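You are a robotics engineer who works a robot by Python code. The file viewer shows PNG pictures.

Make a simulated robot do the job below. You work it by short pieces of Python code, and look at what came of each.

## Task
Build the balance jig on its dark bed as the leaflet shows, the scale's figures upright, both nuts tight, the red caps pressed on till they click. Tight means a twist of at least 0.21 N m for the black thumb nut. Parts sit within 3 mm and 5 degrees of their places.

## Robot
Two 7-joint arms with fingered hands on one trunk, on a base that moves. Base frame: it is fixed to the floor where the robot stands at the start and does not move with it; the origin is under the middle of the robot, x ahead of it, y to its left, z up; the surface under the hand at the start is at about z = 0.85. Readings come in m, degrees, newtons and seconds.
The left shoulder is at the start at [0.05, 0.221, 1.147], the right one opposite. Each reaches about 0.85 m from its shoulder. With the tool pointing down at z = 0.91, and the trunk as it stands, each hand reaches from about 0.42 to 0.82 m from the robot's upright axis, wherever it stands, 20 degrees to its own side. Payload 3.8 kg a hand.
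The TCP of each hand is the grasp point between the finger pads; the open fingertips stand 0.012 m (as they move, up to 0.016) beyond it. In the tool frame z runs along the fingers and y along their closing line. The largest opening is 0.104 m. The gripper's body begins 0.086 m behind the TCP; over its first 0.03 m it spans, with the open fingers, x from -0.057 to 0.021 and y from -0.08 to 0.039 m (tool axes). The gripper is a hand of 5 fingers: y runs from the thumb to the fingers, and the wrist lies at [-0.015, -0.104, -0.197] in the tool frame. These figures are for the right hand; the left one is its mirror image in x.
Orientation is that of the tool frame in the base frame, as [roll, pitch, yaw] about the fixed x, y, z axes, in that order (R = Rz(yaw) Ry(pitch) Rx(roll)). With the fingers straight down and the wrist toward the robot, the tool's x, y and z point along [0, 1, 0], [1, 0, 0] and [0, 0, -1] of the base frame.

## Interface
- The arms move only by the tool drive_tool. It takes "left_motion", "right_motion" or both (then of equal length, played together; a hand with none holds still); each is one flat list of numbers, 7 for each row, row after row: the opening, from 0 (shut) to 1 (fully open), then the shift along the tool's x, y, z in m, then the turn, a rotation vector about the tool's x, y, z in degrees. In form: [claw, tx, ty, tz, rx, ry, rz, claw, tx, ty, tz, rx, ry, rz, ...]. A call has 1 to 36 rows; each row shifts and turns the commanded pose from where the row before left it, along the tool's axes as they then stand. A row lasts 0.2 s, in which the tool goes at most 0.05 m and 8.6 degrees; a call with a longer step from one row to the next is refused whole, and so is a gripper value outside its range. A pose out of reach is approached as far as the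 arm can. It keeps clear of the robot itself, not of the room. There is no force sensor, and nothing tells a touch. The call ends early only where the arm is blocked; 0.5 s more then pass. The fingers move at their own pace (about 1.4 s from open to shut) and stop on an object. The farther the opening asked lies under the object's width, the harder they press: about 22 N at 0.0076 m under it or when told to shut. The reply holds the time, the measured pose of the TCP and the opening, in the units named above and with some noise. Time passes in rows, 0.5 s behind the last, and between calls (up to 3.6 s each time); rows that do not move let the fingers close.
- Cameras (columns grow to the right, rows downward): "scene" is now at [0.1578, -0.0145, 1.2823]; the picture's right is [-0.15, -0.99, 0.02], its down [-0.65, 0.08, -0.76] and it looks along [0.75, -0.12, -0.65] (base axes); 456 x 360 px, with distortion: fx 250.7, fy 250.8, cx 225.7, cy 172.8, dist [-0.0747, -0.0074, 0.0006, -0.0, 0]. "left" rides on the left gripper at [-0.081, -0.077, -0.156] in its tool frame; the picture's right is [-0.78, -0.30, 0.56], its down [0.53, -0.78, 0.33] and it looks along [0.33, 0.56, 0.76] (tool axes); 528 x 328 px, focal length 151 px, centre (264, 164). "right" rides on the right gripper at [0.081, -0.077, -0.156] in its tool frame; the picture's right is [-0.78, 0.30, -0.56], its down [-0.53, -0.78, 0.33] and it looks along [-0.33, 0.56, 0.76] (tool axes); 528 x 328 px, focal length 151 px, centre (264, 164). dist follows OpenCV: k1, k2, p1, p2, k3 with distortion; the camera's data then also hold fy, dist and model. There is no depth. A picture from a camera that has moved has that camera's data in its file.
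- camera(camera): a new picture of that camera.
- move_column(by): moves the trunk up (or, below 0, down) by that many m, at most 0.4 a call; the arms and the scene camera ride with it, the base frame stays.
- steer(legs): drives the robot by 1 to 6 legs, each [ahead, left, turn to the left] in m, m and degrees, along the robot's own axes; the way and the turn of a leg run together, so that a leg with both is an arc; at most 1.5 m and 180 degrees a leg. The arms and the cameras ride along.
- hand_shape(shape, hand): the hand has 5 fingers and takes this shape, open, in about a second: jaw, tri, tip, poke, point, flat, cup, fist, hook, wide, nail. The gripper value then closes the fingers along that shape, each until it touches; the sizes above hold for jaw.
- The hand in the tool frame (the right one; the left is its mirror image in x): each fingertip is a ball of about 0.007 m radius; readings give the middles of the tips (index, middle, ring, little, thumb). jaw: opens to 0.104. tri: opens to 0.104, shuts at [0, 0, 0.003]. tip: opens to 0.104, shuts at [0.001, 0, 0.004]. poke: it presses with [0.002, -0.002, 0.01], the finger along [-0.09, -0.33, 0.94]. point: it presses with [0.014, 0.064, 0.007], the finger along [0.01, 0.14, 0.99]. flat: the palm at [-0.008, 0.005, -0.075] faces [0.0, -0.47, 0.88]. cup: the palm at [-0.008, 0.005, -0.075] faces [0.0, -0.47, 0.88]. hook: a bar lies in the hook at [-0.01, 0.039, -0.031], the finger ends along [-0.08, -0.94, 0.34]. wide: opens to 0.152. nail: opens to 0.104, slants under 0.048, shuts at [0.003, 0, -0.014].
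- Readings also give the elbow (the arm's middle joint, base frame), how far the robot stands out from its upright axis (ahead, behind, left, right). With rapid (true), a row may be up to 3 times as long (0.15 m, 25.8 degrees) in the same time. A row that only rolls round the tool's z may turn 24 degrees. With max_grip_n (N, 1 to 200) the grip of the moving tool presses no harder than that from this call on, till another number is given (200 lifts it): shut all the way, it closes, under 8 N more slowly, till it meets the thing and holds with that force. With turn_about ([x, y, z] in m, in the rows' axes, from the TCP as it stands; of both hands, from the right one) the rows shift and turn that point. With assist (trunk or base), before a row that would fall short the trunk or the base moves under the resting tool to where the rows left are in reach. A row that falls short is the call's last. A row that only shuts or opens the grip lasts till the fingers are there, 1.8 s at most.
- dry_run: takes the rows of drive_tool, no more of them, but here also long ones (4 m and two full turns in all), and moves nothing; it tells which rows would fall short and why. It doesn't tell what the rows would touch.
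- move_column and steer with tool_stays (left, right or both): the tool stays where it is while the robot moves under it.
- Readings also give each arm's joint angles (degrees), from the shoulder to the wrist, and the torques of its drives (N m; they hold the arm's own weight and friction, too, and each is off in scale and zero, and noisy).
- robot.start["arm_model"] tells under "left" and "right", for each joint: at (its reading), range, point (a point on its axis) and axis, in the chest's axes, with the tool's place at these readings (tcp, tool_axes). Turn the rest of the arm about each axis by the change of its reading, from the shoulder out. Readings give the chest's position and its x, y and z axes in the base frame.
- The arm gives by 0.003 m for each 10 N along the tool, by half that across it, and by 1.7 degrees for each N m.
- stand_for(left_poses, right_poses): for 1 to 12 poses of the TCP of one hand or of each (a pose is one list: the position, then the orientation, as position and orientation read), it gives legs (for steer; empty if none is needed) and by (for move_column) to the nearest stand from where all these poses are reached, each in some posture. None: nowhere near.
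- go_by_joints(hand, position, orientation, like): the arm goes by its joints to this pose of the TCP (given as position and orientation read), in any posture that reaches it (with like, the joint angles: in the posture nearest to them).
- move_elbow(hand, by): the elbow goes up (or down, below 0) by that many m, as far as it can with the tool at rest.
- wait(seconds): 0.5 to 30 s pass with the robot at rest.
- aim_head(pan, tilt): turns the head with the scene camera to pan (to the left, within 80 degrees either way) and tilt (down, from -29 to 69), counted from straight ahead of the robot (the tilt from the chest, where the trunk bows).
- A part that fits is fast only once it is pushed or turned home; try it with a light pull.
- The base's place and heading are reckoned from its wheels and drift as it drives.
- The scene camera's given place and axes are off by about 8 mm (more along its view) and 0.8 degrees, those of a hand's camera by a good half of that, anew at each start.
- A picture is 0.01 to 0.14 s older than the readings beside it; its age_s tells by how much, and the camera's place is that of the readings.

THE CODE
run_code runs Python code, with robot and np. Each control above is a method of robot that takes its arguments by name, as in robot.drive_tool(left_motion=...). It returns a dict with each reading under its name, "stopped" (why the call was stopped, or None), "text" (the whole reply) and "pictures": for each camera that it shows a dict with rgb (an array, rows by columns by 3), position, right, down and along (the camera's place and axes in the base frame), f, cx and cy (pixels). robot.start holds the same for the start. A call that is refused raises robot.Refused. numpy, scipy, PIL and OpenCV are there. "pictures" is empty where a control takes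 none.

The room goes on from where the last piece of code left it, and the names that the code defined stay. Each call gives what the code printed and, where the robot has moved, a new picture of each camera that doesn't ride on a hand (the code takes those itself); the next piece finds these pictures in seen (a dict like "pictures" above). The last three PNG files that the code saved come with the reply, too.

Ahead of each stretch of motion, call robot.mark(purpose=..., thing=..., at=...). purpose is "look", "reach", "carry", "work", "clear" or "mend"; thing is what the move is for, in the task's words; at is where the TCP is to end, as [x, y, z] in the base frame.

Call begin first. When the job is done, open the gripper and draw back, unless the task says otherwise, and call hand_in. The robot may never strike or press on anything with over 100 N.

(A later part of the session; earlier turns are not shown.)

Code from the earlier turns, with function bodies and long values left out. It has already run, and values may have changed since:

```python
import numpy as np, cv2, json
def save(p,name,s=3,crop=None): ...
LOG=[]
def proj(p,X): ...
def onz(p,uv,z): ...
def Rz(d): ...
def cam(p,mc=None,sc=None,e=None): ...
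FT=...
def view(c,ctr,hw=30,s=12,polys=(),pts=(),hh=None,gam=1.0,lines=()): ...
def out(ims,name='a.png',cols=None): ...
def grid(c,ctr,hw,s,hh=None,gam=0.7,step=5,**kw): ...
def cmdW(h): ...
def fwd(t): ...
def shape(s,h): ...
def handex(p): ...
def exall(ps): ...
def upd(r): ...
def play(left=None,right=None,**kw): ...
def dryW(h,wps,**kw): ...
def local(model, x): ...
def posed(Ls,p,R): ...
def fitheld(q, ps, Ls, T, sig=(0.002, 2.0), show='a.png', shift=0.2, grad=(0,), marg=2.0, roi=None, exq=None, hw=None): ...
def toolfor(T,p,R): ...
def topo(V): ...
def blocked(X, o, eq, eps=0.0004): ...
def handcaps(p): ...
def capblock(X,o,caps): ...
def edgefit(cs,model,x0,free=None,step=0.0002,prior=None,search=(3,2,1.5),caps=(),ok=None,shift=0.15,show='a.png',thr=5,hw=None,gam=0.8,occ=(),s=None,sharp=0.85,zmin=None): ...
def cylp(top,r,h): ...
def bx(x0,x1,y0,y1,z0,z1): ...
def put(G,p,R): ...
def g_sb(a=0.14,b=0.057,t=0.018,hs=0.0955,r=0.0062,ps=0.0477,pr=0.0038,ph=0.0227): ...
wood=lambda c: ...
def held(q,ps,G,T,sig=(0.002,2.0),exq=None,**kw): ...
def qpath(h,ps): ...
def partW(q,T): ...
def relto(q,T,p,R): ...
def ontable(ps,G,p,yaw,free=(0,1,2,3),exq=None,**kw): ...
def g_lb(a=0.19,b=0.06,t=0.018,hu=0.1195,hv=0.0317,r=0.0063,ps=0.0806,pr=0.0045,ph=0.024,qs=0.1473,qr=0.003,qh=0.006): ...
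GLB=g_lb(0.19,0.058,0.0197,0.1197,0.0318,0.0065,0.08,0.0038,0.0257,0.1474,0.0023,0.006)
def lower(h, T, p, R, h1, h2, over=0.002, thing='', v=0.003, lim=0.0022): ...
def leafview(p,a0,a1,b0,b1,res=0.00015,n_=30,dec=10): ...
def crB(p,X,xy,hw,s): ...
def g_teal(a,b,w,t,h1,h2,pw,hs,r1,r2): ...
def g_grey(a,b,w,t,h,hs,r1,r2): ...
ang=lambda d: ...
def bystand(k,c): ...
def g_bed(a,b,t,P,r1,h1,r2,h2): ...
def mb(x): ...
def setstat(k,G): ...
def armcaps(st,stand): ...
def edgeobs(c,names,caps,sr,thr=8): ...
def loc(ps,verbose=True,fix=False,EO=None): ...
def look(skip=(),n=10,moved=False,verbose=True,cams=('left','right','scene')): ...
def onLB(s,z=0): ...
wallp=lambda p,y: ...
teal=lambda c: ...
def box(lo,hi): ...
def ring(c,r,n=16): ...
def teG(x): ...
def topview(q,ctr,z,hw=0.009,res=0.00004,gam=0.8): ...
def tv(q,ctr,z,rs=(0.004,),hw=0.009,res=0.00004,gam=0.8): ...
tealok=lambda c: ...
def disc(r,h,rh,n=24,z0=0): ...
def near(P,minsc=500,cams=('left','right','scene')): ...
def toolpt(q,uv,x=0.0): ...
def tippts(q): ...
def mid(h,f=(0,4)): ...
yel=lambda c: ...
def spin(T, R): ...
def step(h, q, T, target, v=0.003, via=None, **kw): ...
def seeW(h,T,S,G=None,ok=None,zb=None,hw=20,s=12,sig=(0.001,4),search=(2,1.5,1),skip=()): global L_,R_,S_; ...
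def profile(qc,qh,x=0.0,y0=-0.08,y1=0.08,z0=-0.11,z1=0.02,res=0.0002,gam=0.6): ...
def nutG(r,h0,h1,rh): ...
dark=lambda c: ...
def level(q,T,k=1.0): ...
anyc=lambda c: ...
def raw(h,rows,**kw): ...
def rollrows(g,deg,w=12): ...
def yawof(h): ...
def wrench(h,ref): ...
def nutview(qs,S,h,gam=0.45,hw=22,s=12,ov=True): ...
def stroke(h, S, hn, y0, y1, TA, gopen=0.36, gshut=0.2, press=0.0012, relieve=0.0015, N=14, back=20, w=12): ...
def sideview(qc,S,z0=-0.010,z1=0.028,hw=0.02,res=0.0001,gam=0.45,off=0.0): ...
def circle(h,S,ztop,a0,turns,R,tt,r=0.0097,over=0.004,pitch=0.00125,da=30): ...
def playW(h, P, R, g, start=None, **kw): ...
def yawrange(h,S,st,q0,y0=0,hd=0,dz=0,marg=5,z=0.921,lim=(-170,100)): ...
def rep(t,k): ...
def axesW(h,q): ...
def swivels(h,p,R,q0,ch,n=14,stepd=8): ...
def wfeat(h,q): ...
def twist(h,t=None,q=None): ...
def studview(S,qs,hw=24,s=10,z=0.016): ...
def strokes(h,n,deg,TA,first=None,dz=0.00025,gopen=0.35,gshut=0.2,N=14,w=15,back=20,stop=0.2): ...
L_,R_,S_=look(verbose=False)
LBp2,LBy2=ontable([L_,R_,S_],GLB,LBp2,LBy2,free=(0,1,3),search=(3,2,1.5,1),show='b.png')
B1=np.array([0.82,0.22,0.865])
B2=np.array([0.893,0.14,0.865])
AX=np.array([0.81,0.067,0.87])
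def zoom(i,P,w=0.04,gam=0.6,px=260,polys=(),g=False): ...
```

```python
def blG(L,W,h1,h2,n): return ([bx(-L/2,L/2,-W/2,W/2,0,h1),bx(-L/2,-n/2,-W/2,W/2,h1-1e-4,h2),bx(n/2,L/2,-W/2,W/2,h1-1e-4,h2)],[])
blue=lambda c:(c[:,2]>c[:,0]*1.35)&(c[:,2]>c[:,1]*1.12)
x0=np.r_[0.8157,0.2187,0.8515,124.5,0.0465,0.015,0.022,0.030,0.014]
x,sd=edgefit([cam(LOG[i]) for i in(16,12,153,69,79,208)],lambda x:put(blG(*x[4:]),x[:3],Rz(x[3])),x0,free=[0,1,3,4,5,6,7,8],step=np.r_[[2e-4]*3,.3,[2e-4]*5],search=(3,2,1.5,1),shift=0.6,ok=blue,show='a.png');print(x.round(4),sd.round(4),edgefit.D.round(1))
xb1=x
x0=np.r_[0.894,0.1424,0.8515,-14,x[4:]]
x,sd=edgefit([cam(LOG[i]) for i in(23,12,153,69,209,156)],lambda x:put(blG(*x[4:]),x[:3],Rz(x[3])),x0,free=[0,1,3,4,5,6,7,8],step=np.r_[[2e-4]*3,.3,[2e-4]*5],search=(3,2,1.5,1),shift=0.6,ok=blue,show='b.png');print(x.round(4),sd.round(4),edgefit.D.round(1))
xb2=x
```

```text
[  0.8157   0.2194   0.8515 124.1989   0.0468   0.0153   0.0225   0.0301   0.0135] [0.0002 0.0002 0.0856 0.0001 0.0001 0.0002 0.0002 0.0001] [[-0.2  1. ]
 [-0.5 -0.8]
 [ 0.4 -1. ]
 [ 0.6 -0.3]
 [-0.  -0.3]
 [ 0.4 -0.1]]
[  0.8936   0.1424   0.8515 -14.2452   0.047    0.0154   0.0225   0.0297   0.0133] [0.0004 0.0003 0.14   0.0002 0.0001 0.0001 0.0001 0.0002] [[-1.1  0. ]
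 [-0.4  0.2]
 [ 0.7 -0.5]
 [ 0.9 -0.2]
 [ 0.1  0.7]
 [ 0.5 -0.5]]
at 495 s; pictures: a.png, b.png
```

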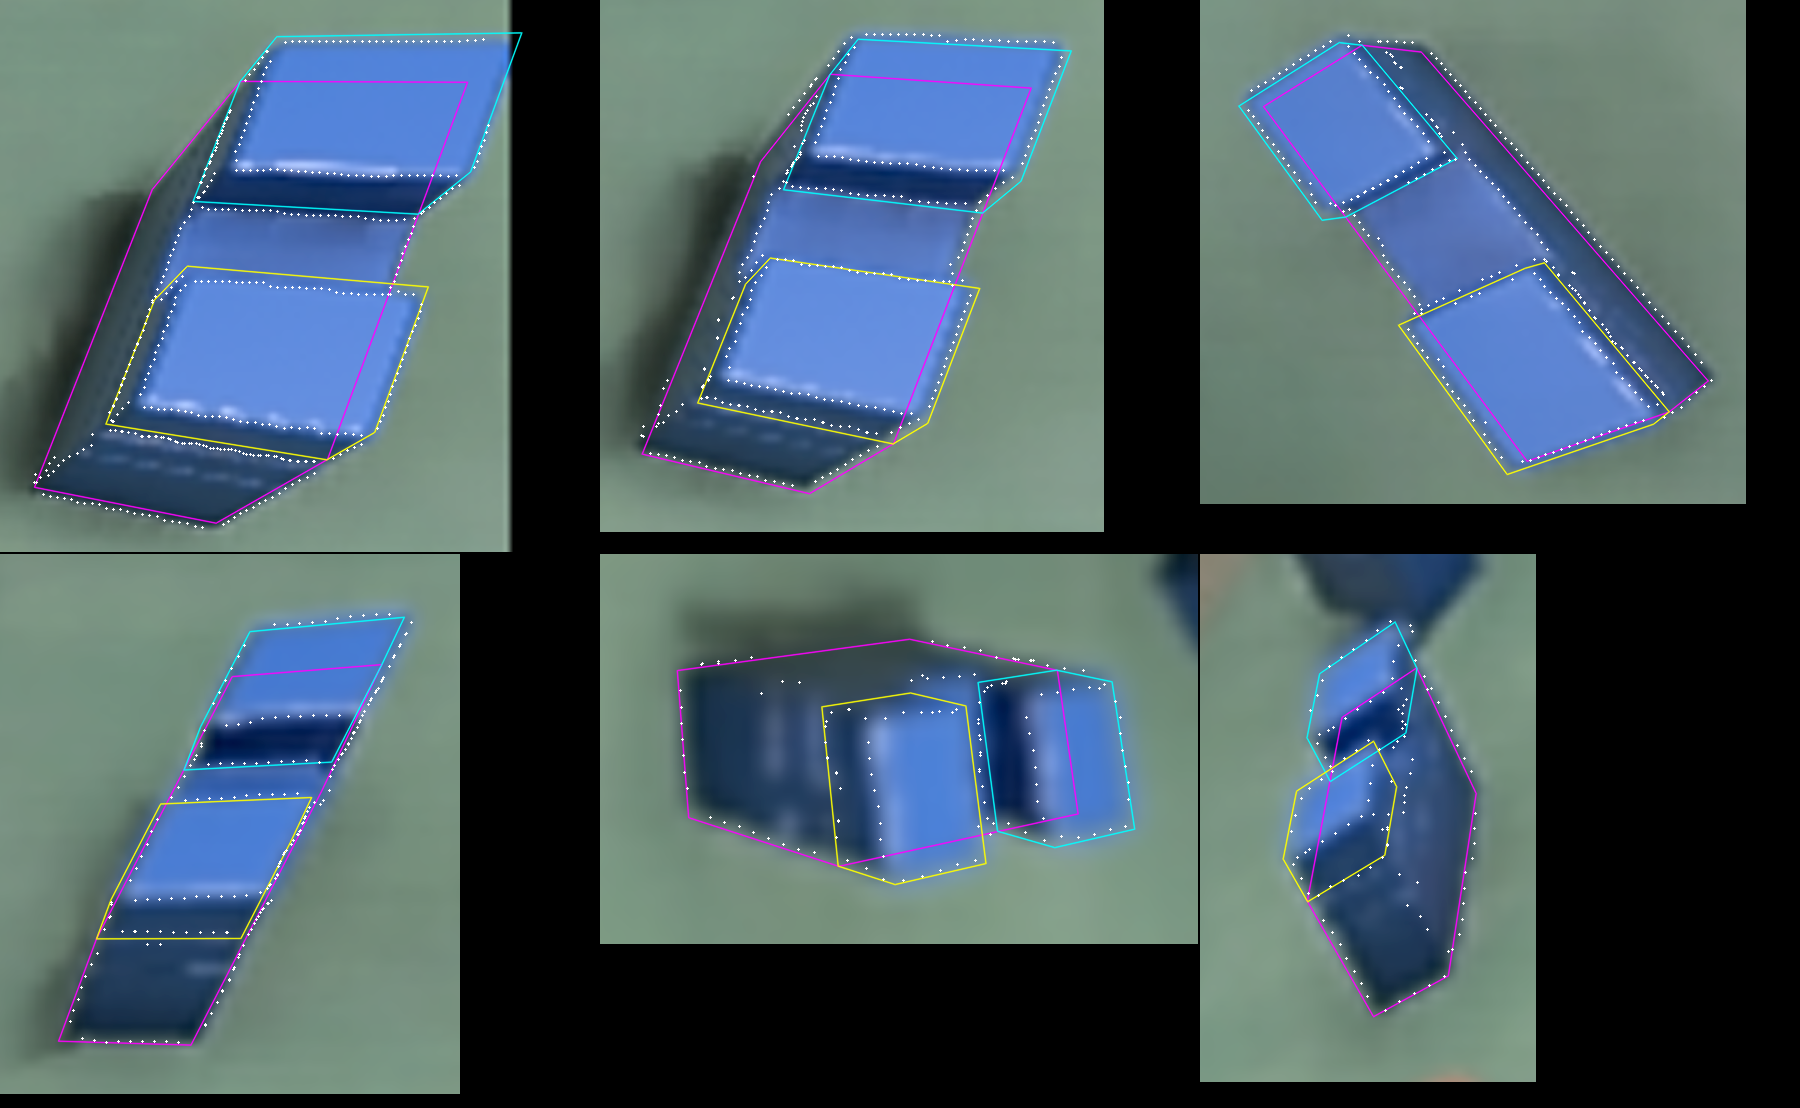

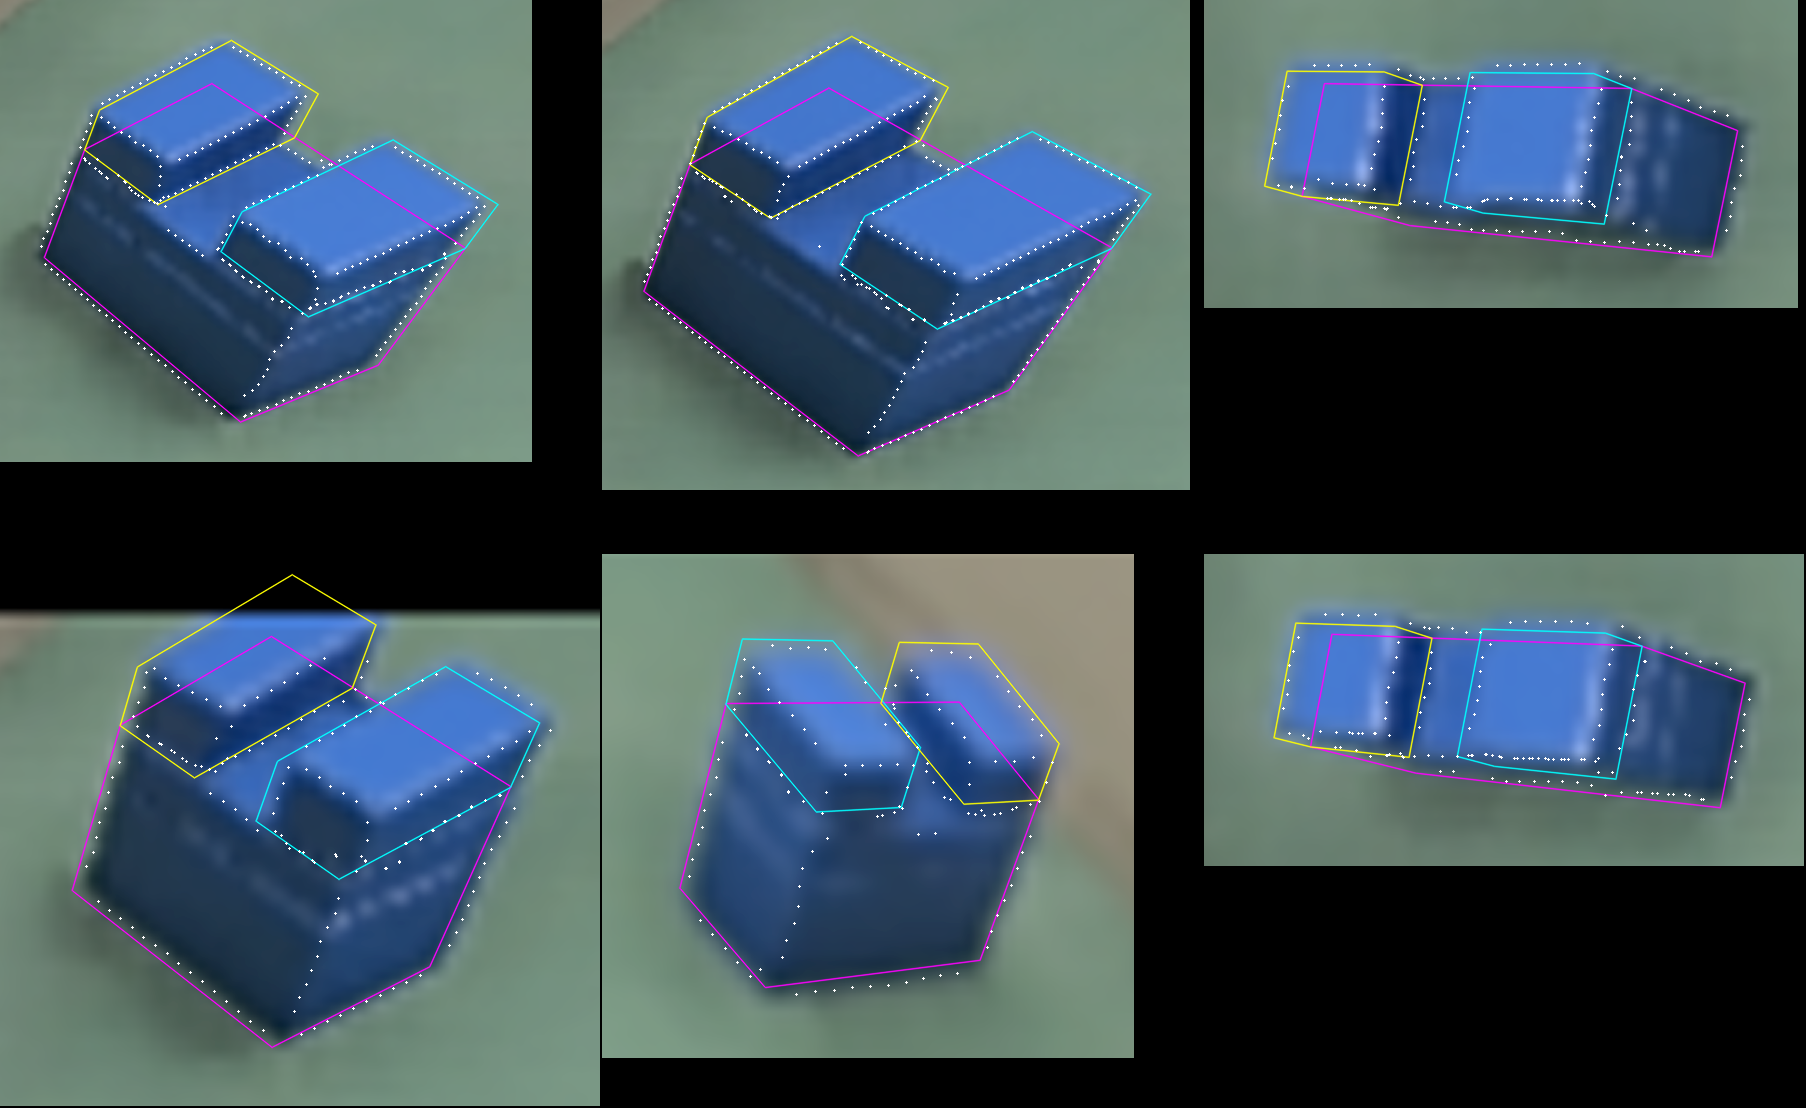

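```python
GB=blG(0.0469,0.0153,0.0225,0.030,0.0134);B1p,B1y=xb1[:3].copy(),xb1[3];B2p,B2y=xb2[:3].copy(),xb2[3]
for k in('lf_r','lf_10','lf_9'): print(k,sorted(near(FT[k][0],600),key=lambda r:-r[3])[:14])
save(LOG[230],'a.png',2);save(LOG[233],'b.png',2)
```

```text
lf_r [(233, 58, 'right', 819), (296, 79, 'right', 754), (293, 78, 'right', 748), (287, 76, 'right', 746), (290, 77, 'right', 746), (275, 72, 'right', 744), (272, 71, 'right', 732), (269, 70, 'right', 724), (230, 57, 'right', 722), (3, 0, 'right', 715), (334, 92, 'left', 683), (212, 51, 'right', 675), (215, 52, 'right', 675), (337, 93, 'left', 667)]
lf_10 [(233, 58, 'right', 910), (215, 52, 'right', 824), (212, 51, 'right', 823), (230, 57, 'right', 792), (3, 0, 'right', 782), (305, 82, 'right', 688), (209, 50, 'right', 660), (302, 81, 'right', 609)]
lf_9 [(215, 52, 'right', 1151), (212, 51, 'right', 1150), (230, 57, 'right', 906), (3, 0, 'right', 894), (209, 50, 'right', 778), (193, 45, 'left', 688), (196, 46, 'left', 682), (190, 44, 'left', 672), (319, 87, 'left', 641), (187, 43, 'left', 633), (316, 86, 'left', 626), (224, 55, 'right', 617), (151, 31, 'right', 616), (154, 32, 'right', 616)]
at 495 s; pictures: a.png, b.png
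```

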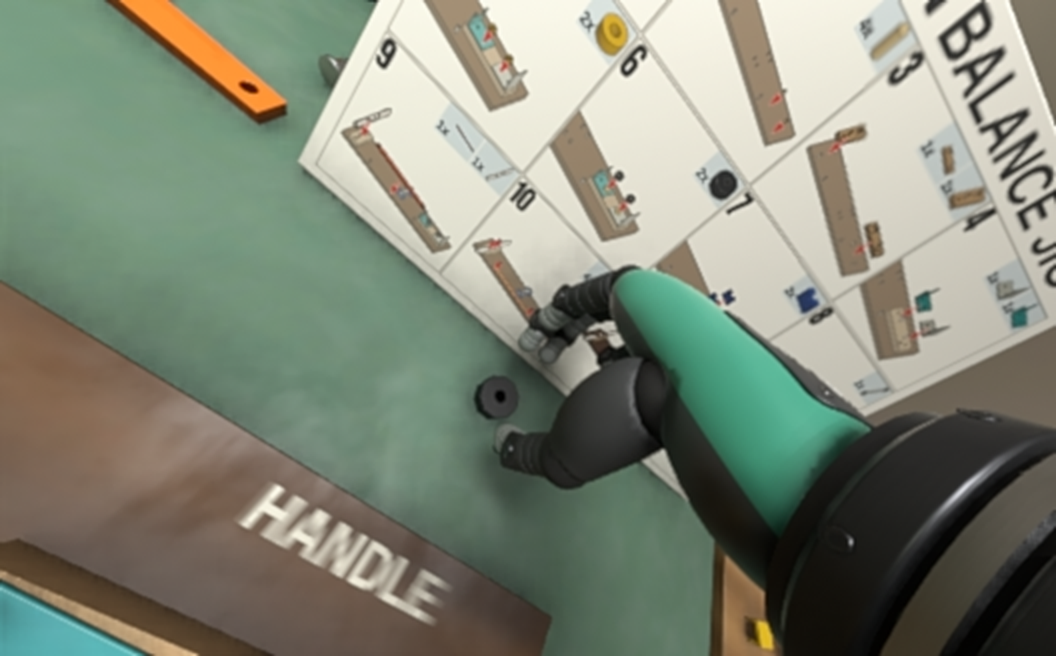

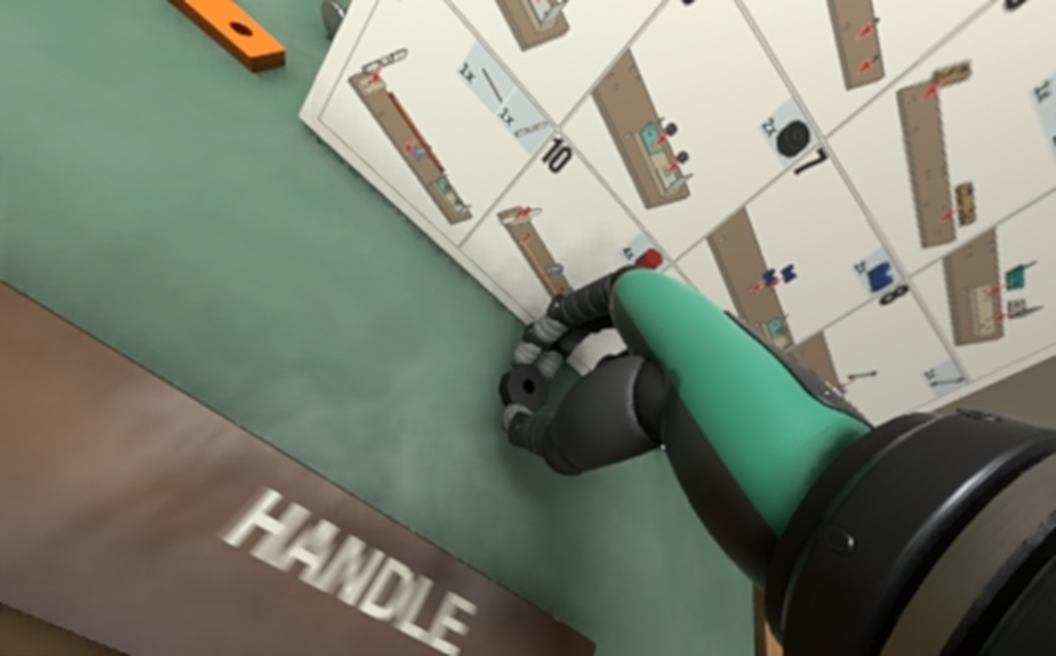

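```python
out([leafview(LOG[233],-0.012,0.20,-0.075,0.015,res=0.00014),leafview(LOG[212],-0.012,0.20,-0.075,0.015,res=0.00014)],'a.png',1)
out([leafview(LOG[i],0.19,0.41,-0.075,0.015,res=0.00014) for i in(296,334)],'b.png',1)
```

```text
at 495 s; pictures: a.png, b.png
```

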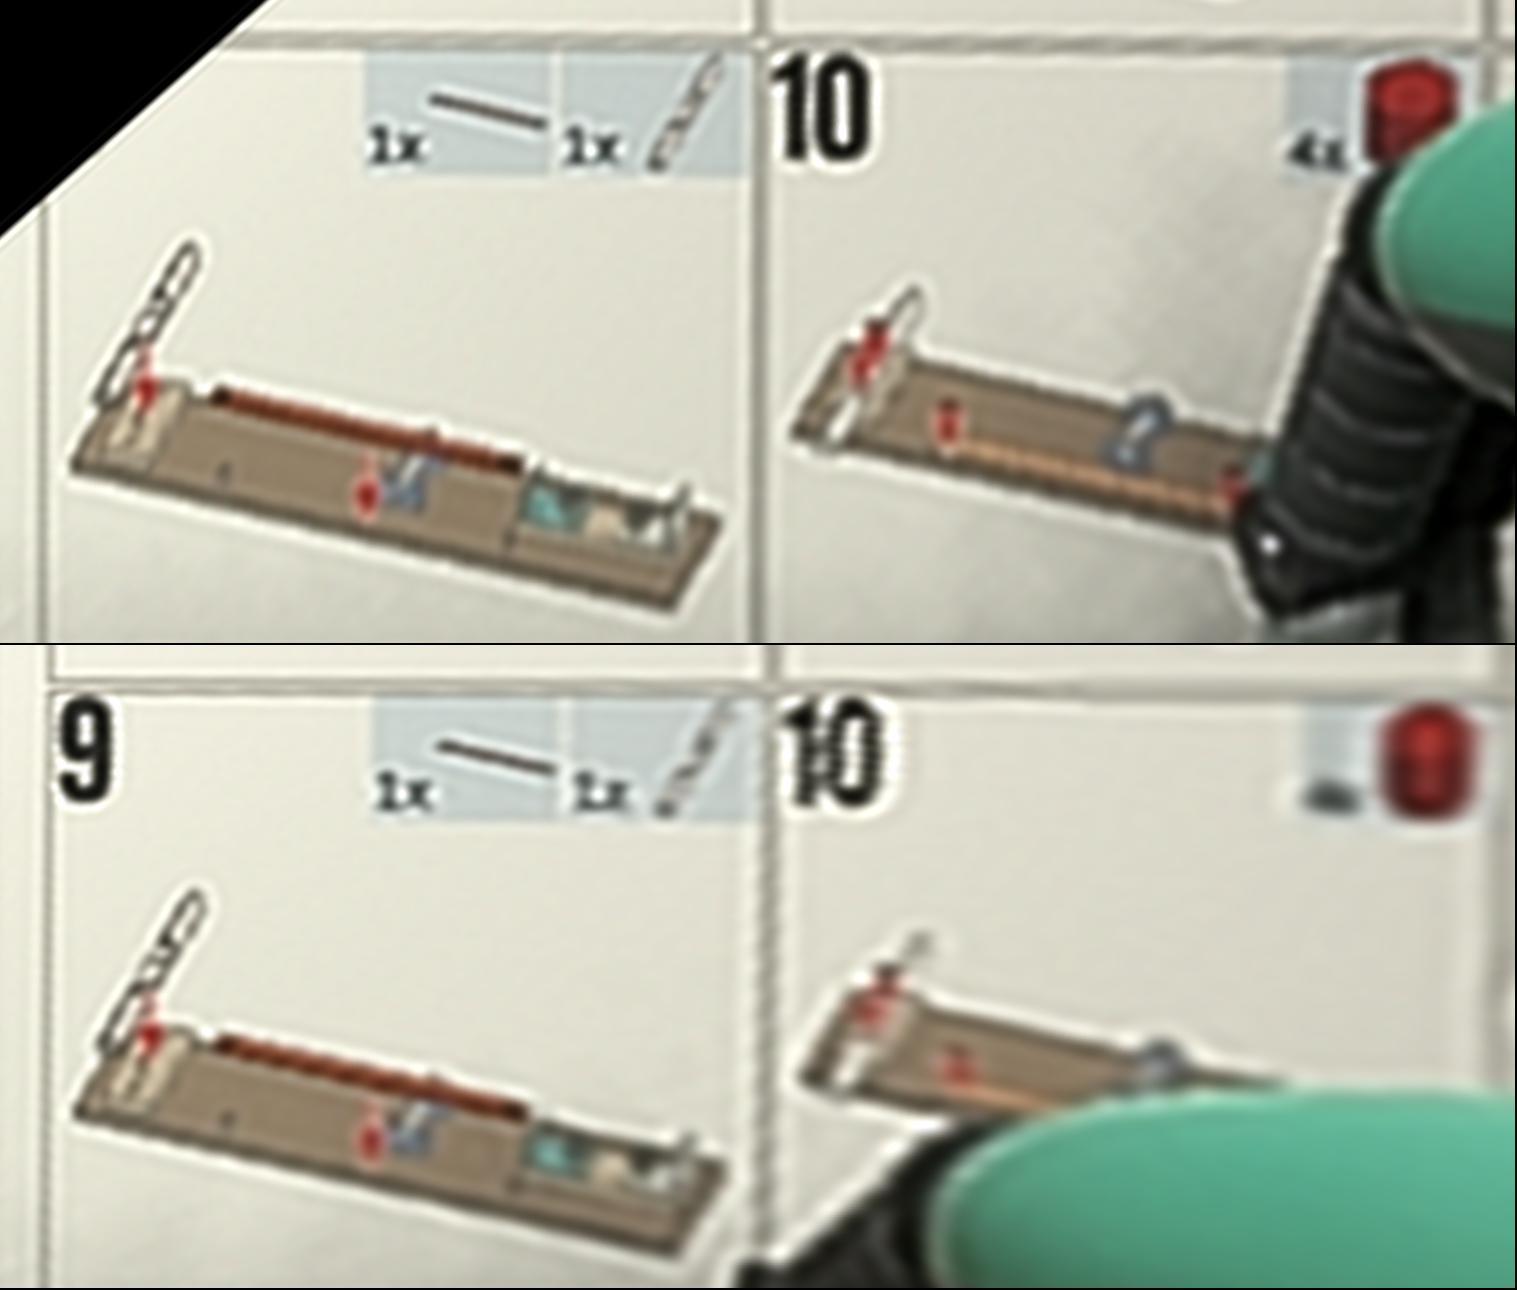

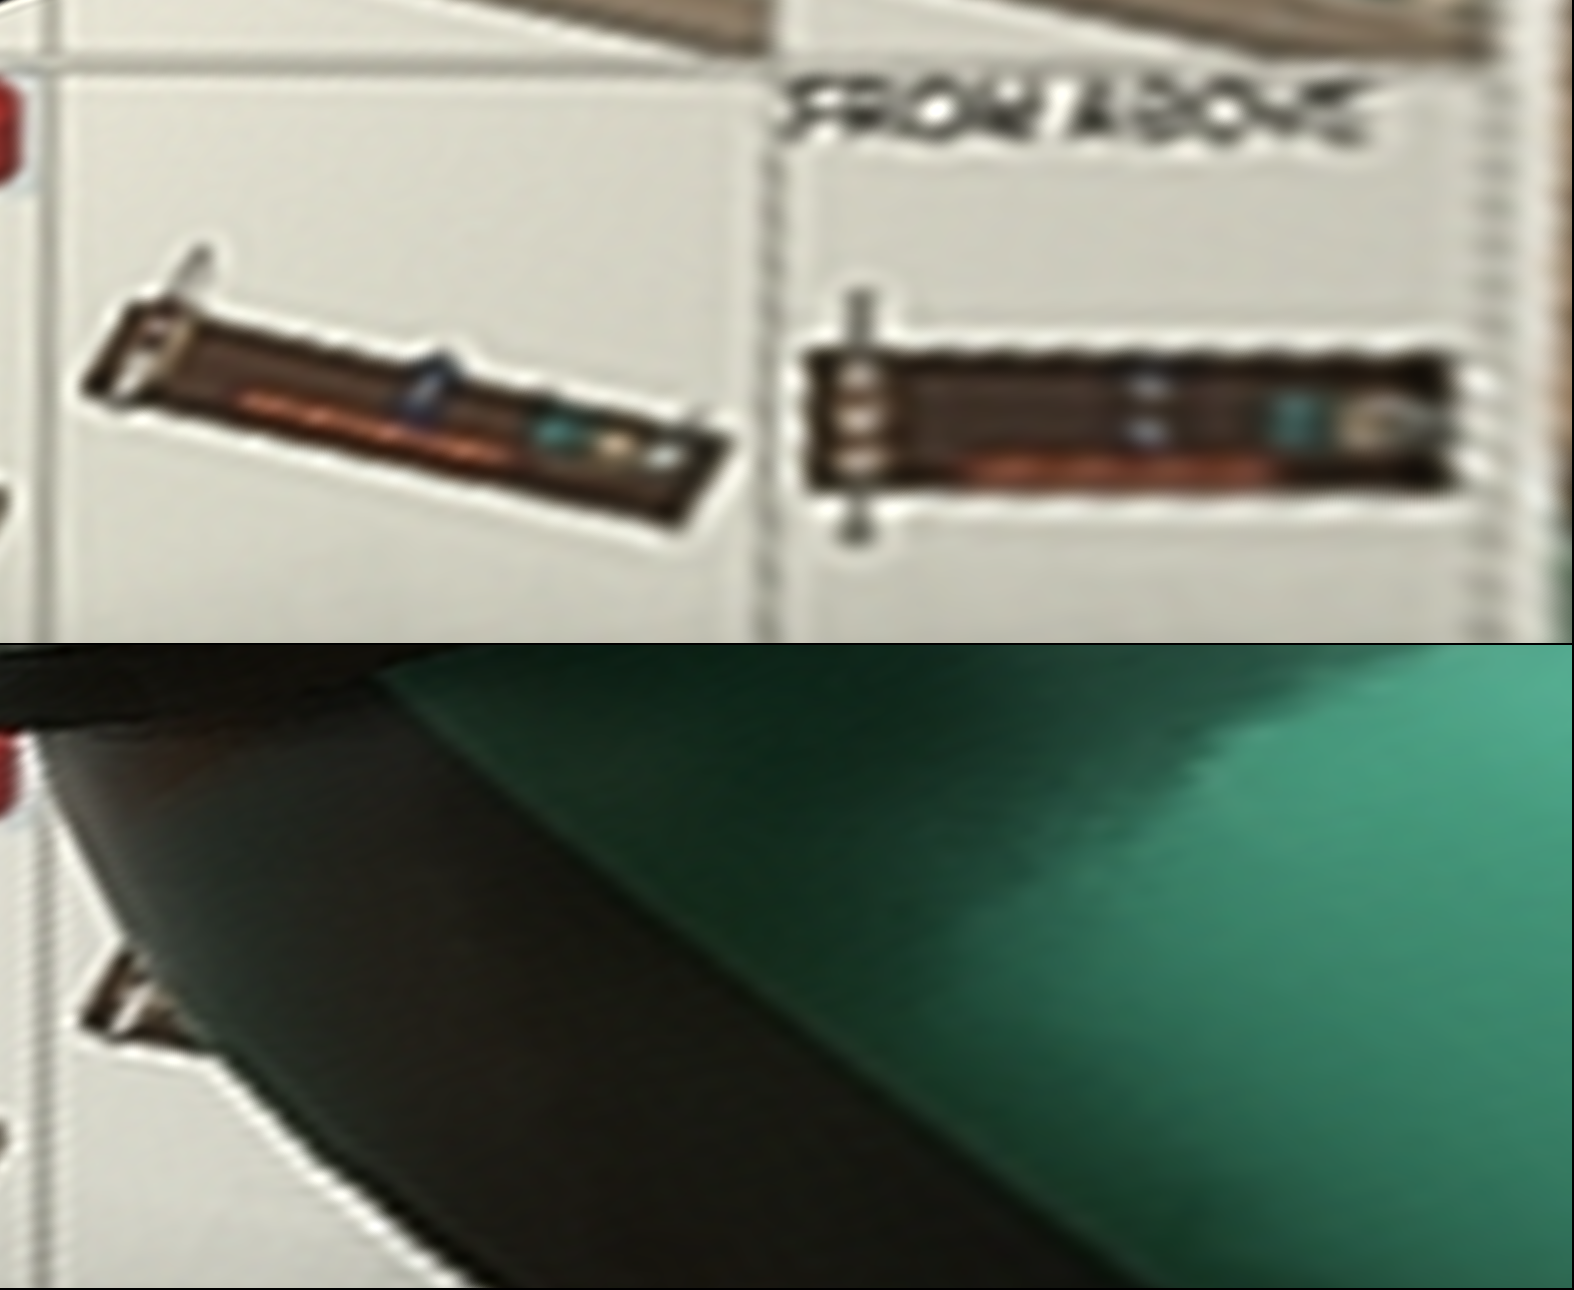

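```python
from scipy import ndimage as ndi
pts=[]
for i,p_ in enumerate(LOG):
    im=p_['rgb'].astype(float);m=(im[...,0]>im[...,1]*1.9)&(im[...,0]>im[...,2]*1.8)&(im[...,0]>50)&(im[...,1]<im[...,2]*1.45+6)
    lab,n=ndi.label(m)
    if not n: continue
    c=cam(p_)
    for k in range(1,n+1):
        yy,xx=np.nonzero(lab==k)
        if len(yy)<4: continue
        uv=np.array([[xx.mean(),yy.mean()]]);P=onz(c,uv,0.858)[0];z=(P-c['position'])@c['along']
        if z>0 and 0.3<P[0]<1.0 and -0.47<P[1]<0.66: pts.append((P[0],P[1],i,len(yy)))
pts=np.array(pts);used=np.zeros(len(pts),bool)
for a in range(len(pts)):
    if used[a]: continue
    k=(np.linalg.norm(pts[:,:2]-pts[a,:2],axis=1)<0.015)&~used;used|=k
    print(np.median(pts[k,:2],0).round(3),k.sum(),pts[k,2].astype(int)[:8],pts[k,3].max())
```

```text
[0.894 0.059] 138 [ 0  1  2  4  6  7  9 10] 140.0
[0.736 0.615] 88 [0 1 2 4 5 6 7 9] 760.0
[0.756 0.277] 197 [0 1 2 4 5 6 7 9] 1124.0
[ 0.841 -0.221] 47 [  0   4   7  84  90 133 183 186] 98.0
[0.732 0.013] 1 [3] 5.0
[ 0.727 -0.025] 8 [  3 269 272 275 287 290 293 296] 14.0
[ 0.74  -0.103] 1 [3] 7.0
[ 0.793 -0.208] 1 [3] 70.0
[ 0.806 -0.233] 4 [  5 152 155 158] 30.0
[ 0.769 -0.255] 5 [11 14 17 20 24] 11.0
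[ 0.852 -0.237] 14 [33 36 39 41 44 47 50 53] 21.0
[ 0.9   -0.254] 4 [ 62 218 221 224] 20.0
[ 0.937 -0.274] 2 [ 64 227] 24.0
[ 0.758 -0.298] 3 [70 73 76] 13.0
[ 0.908 -0.195] 2 [ 86 299] 28.0
[ 0.962 -0.208] 1 [89] 28.0
[ 0.766 -0.282] 7 [ 95  98 101 106 109 113 116] 12.0
[0.348 0.457] 2 [118 121] 26.0
[ 0.349 -0.226] 1 [121] 4.0
[0.764 0.262] 1 [127] 5.0
[ 0.837 -0.112] 11 [134 137 140 143 145 148 163 166] 41.0
[ 0.851 -0.196] 7 [135 141 144 146 149 161 177] 14.0
[ 0.903 -0.139] 1 [136] 34.0
[ 0.945 -0.132] 1 [139] 44.0
[ 0.77  -0.199] 3 [151 154 157] 16.0
[ 0.924 -0.18 ] 3 [156 162 165] 39.0
[ 0.824 -0.15 ] 11 [160 179 182 185 188 191 194 197] 28.0
[ 0.949 -0.18 ] 1 [168] 40.0
[ 0.981 -0.18 ] 2 [169 172] 45.0
[ 0.867 -0.194] 3 [175 278 281] 25.0
[ 0.907 -0.43 ] 2 [212 215] 32.0
[ 0.867 -0.288] 25 [217 220 223 226 229 232 253 256] 13.0
[0.753 0.033] 1 [233] 4.0
[ 0.874 -0.233] 1 [233] 63.0
[ 0.928 -0.15 ] 1 [235] 13.0
[ 0.754 -0.063] 15 [236 239 242 245 248 251 308 311] 8.0
[ 0.822 -0.126] 17 [236 239 242 245 248 251 308 311] 78.0
[ 0.888 -0.183] 4 [254 257 260 263] 17.0
[ 0.901 -0.183] 2 [266 284] 19.0
[ 0.765 -0.105] 7 [269 272 275 287 290 293 296] 13.0
[ 0.882 -0.215] 2 [302 305] 44.0
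[ 0.878 -0.157] 1 [322] 51.0
[0.349 0.037] 2 [334 337] 38.0
[ 0.878 -0.255] 2 [334 337] 79.0
at 495 s; pictures: none, as the robot has not moved
```

```python
out([zoom(118,np.array([0.348,0.457,0.858]),0.08,gam=0.8),zoom(334,np.array([0.349,0.037,0.858]),0.08,gam=0.8),zoom(121,np.array([0.349,-0.226,0.858]),0.08,gam=0.8)],'a.png')
for i in(1,2,3): print(i,LOG[i]['cam'],cam(LOG[i])['position'].round(3),cam(LOG[i])['along'].round(2))
save(LOG[153],'b.png',2);save(LOG[3],'c.png',2)
```

```text
1 left [0.415 0.262 1.242] [ 0.4   0.51 -0.76]
2 right [0.401 0.025 1.296] [ 0.63 -0.12 -0.77]
3 right [ 0.55  -0.09   1.119] [ 0.97 -0.23 -0.11]
at 495 s; pictures: a.png, b.png, c.png
```

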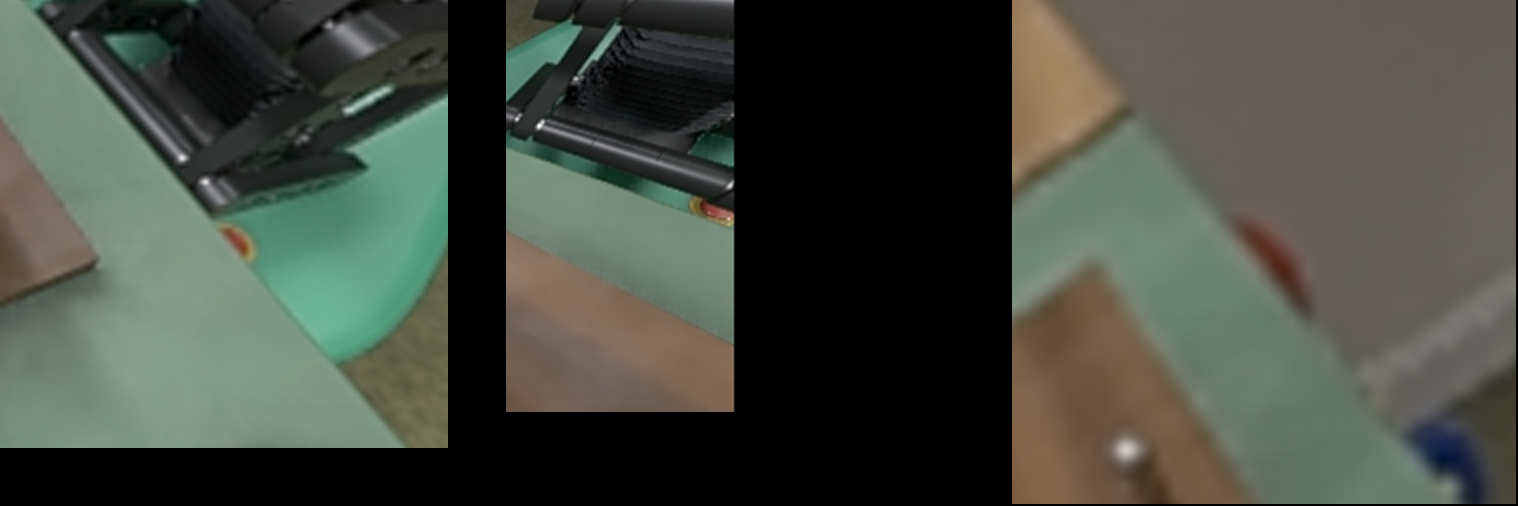

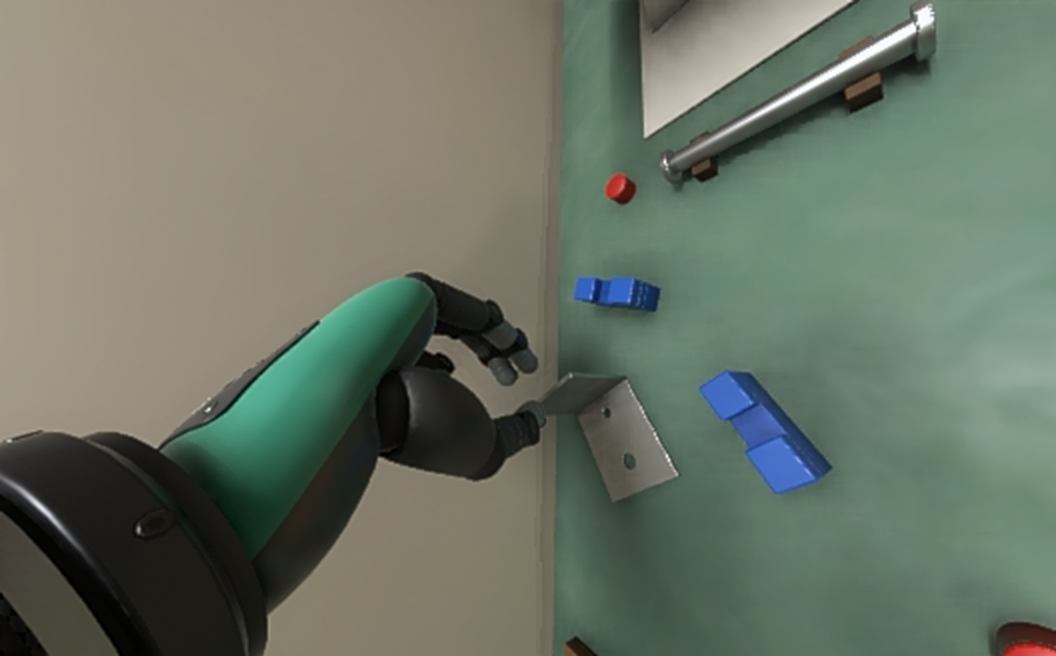

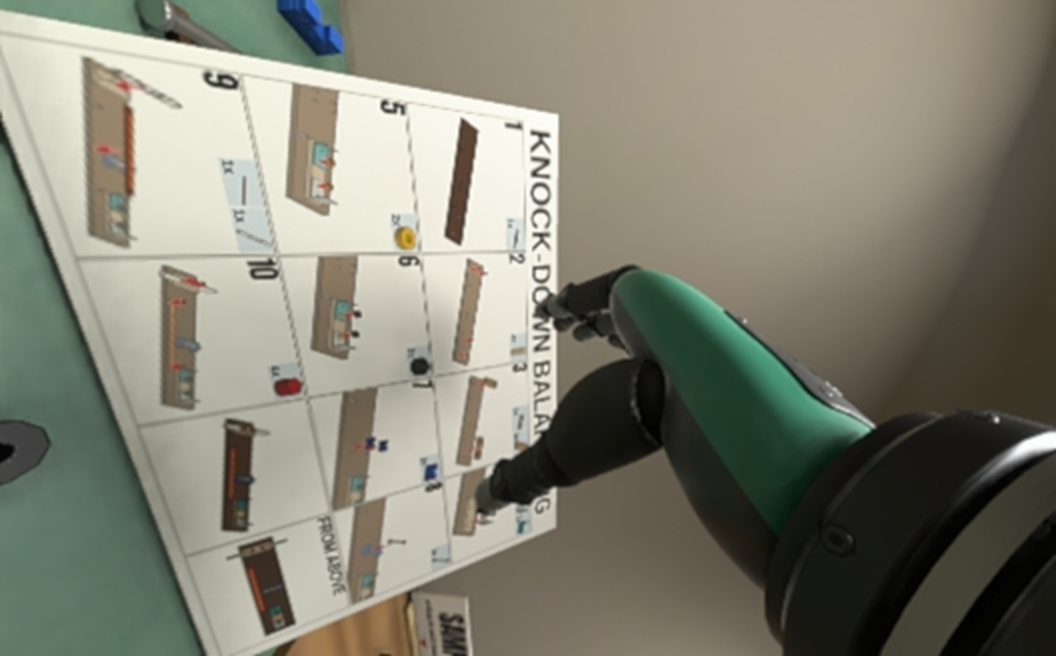

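```python
def coverage(idx,res=0.003):
    us=np.arange(0.97,0.34,-res);vs=np.arange(0.66,-0.47,-res);U,V=np.meshgrid(us,vs,indexing='ij');X=np.c_[U.ravel(),V.ravel(),np.full(U.size,0.853)]
    cnt=np.zeros(len(X))
    for i in idx:
        c=cam(LOG[i]);z=(X-c['position'])@c['along'];k=z>0.03;uv=np.zeros((len(X),2));uv[k]=proj(c,X[k]);H_,W_=c['rgb'].shape[:2]
        d=X-c['position'];k&=(uv[:,0]>1)&(uv[:,0]<W_-2)&(uv[:,1]>1)&(uv[:,1]<H_-2)&(z/np.linalg.norm(d,axis=1)>0.4)
        col=c['rgb'][uv[k,1].round().astype(int),uv[k,0].round().astype(int)].astype(float)
        g=(col[:,1]>col[:,0]*1.12)&(col[:,1]<col[:,0]*1.6)&(col[:,1]>col[:,2]*1.08)&(col[:,1]>45)
        cnt[np.nonzero(k)[0][g]]+=1
    return cnt.reshape(U.shape),us,vs
cnt,us,vs=coverage(range(0,len(LOG)))
im=np.clip(np.log1p(cnt)*60,0,255).astype(np.uint8);im=cv2.resize(np.dstack([im]*3),None,fx=4,fy=4,interpolation=cv2.INTER_NEAREST)
for u in np.arange(0.4,0.97,0.1): cv2.putText(im,'%.1f'%u,(0,int((0.97-u)/0.003*4)),0,0.5,(255,0,0),1)
for v in np.arange(-0.4,0.66,0.1): cv2.putText(im,'%.1f'%v,(int((0.66-v)/0.003*4),12),0,0.5,(255,0,0),1)
out([im],'a.png')
```

```text
at 495 s; pictures: a.png
```

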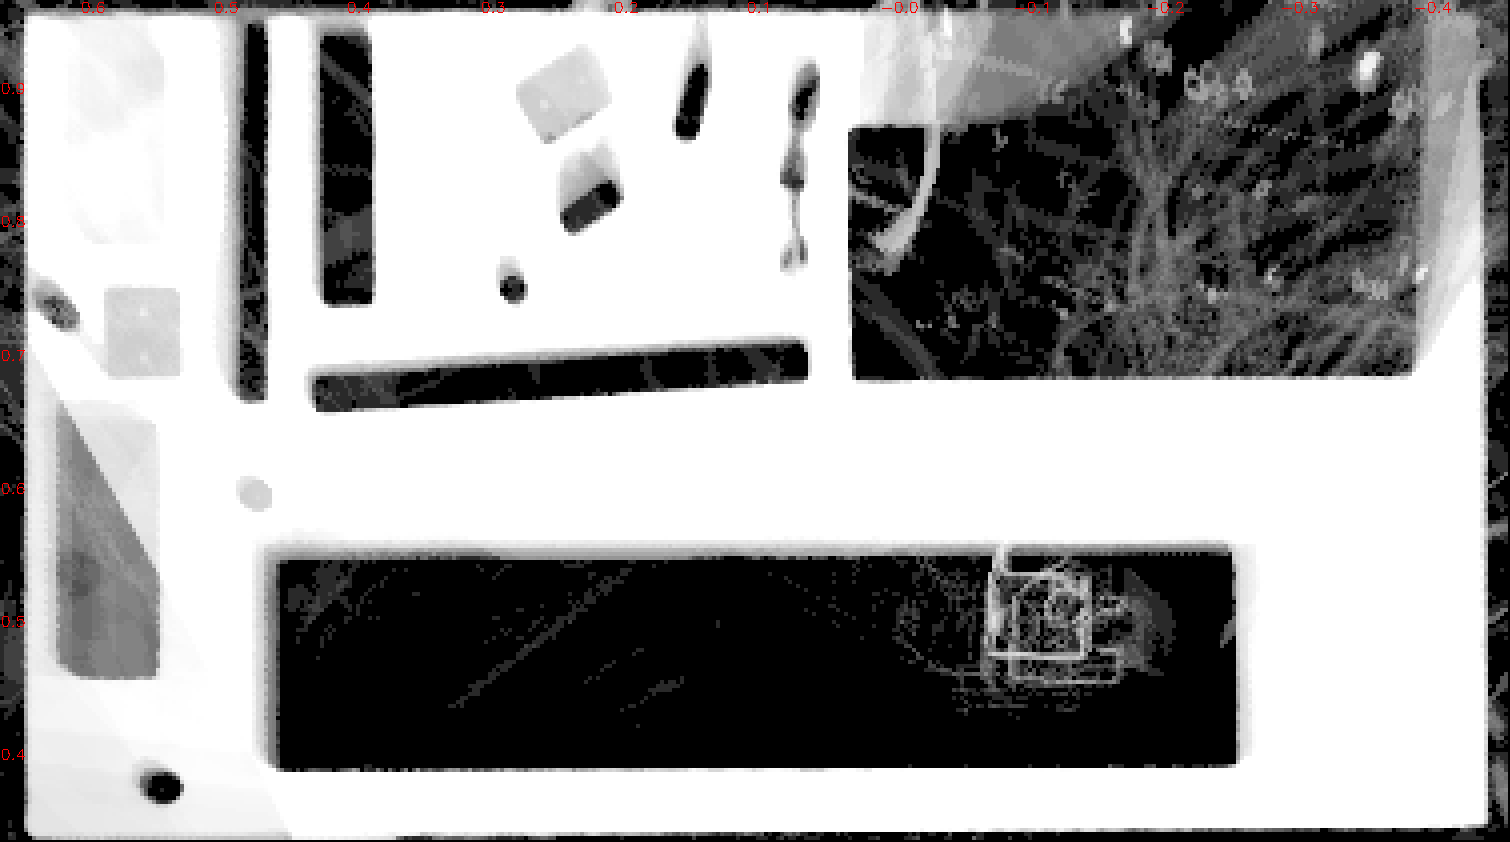

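```python
best=[]
for i in range(len(LOG)):
    c=cam(LOG[i]);P=np.array([0.92,-0.15,0.853]);d=P-c['position']
    # does the ray pass left of the leaflet's left edge?
    t=(0.02-c['position'][1])/d[1] if d[1]<0 else -1
    if 0<t<1:
        Q=c['position']+d*t
        if Q[0]>0.683+(Q[2]-0.8515)*0.575:
            uv=proj(c,P[None])[0]
            if d@c['along']>0 and 0<uv[0]<c['rgb'].shape[1] and 0<uv[1]<c['rgb'].shape[0]: best.append((i,LOG[i]['cam'],c['position'].round(2).tolist(),uv.round().tolist()))
print(best)
ims=[zoom(b[0],np.array([0.92,-0.15,0.853]),0.2,gam=0.6,px=300) for b in best[:6]]
if ims: out(ims,'a.png',3)
save(R_,'b.png',2)
```

```text
[(27, 'right', [0.68, 0.46, 1.06], [412.0, 291.0]), (30, 'right', [0.67, 0.46, 1.03], [428.0, 292.0]), (70, 'right', [0.64, 0.18, 1.14], [331.0, 216.0]), (73, 'right', [0.63, 0.18, 1.14], [331.0, 215.0]), (76, 'right', [0.64, 0.18, 1.14], [331.0, 215.0]), (79, 'right', [0.72, 0.46, 1.06], [416.0, 313.0]), (81, 'right', [0.69, 0.38, 1.12], [367.0, 237.0]), (118, 'left', [0.45, 0.49, 1.12], [152.0, 130.0]), (121, 'left', [0.42, 0.47, 1.07], [134.0, 128.0]), (124, 'left', [0.42, 0.47, 1.05], [128.0, 122.0]), (127, 'left', [0.48, 0.64, 1.06], [169.0, 100.0]), (130, 'left', [0.48, 0.63, 1.1], [177.0, 107.0]), (153, 'left', [0.77, 0.2, 1.04], [298.0, 2.0]), (156, 'left', [0.76, 0.2, 1.06], [299.0, 13.0])]
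at 495 s; pictures: a.png, b.png
```

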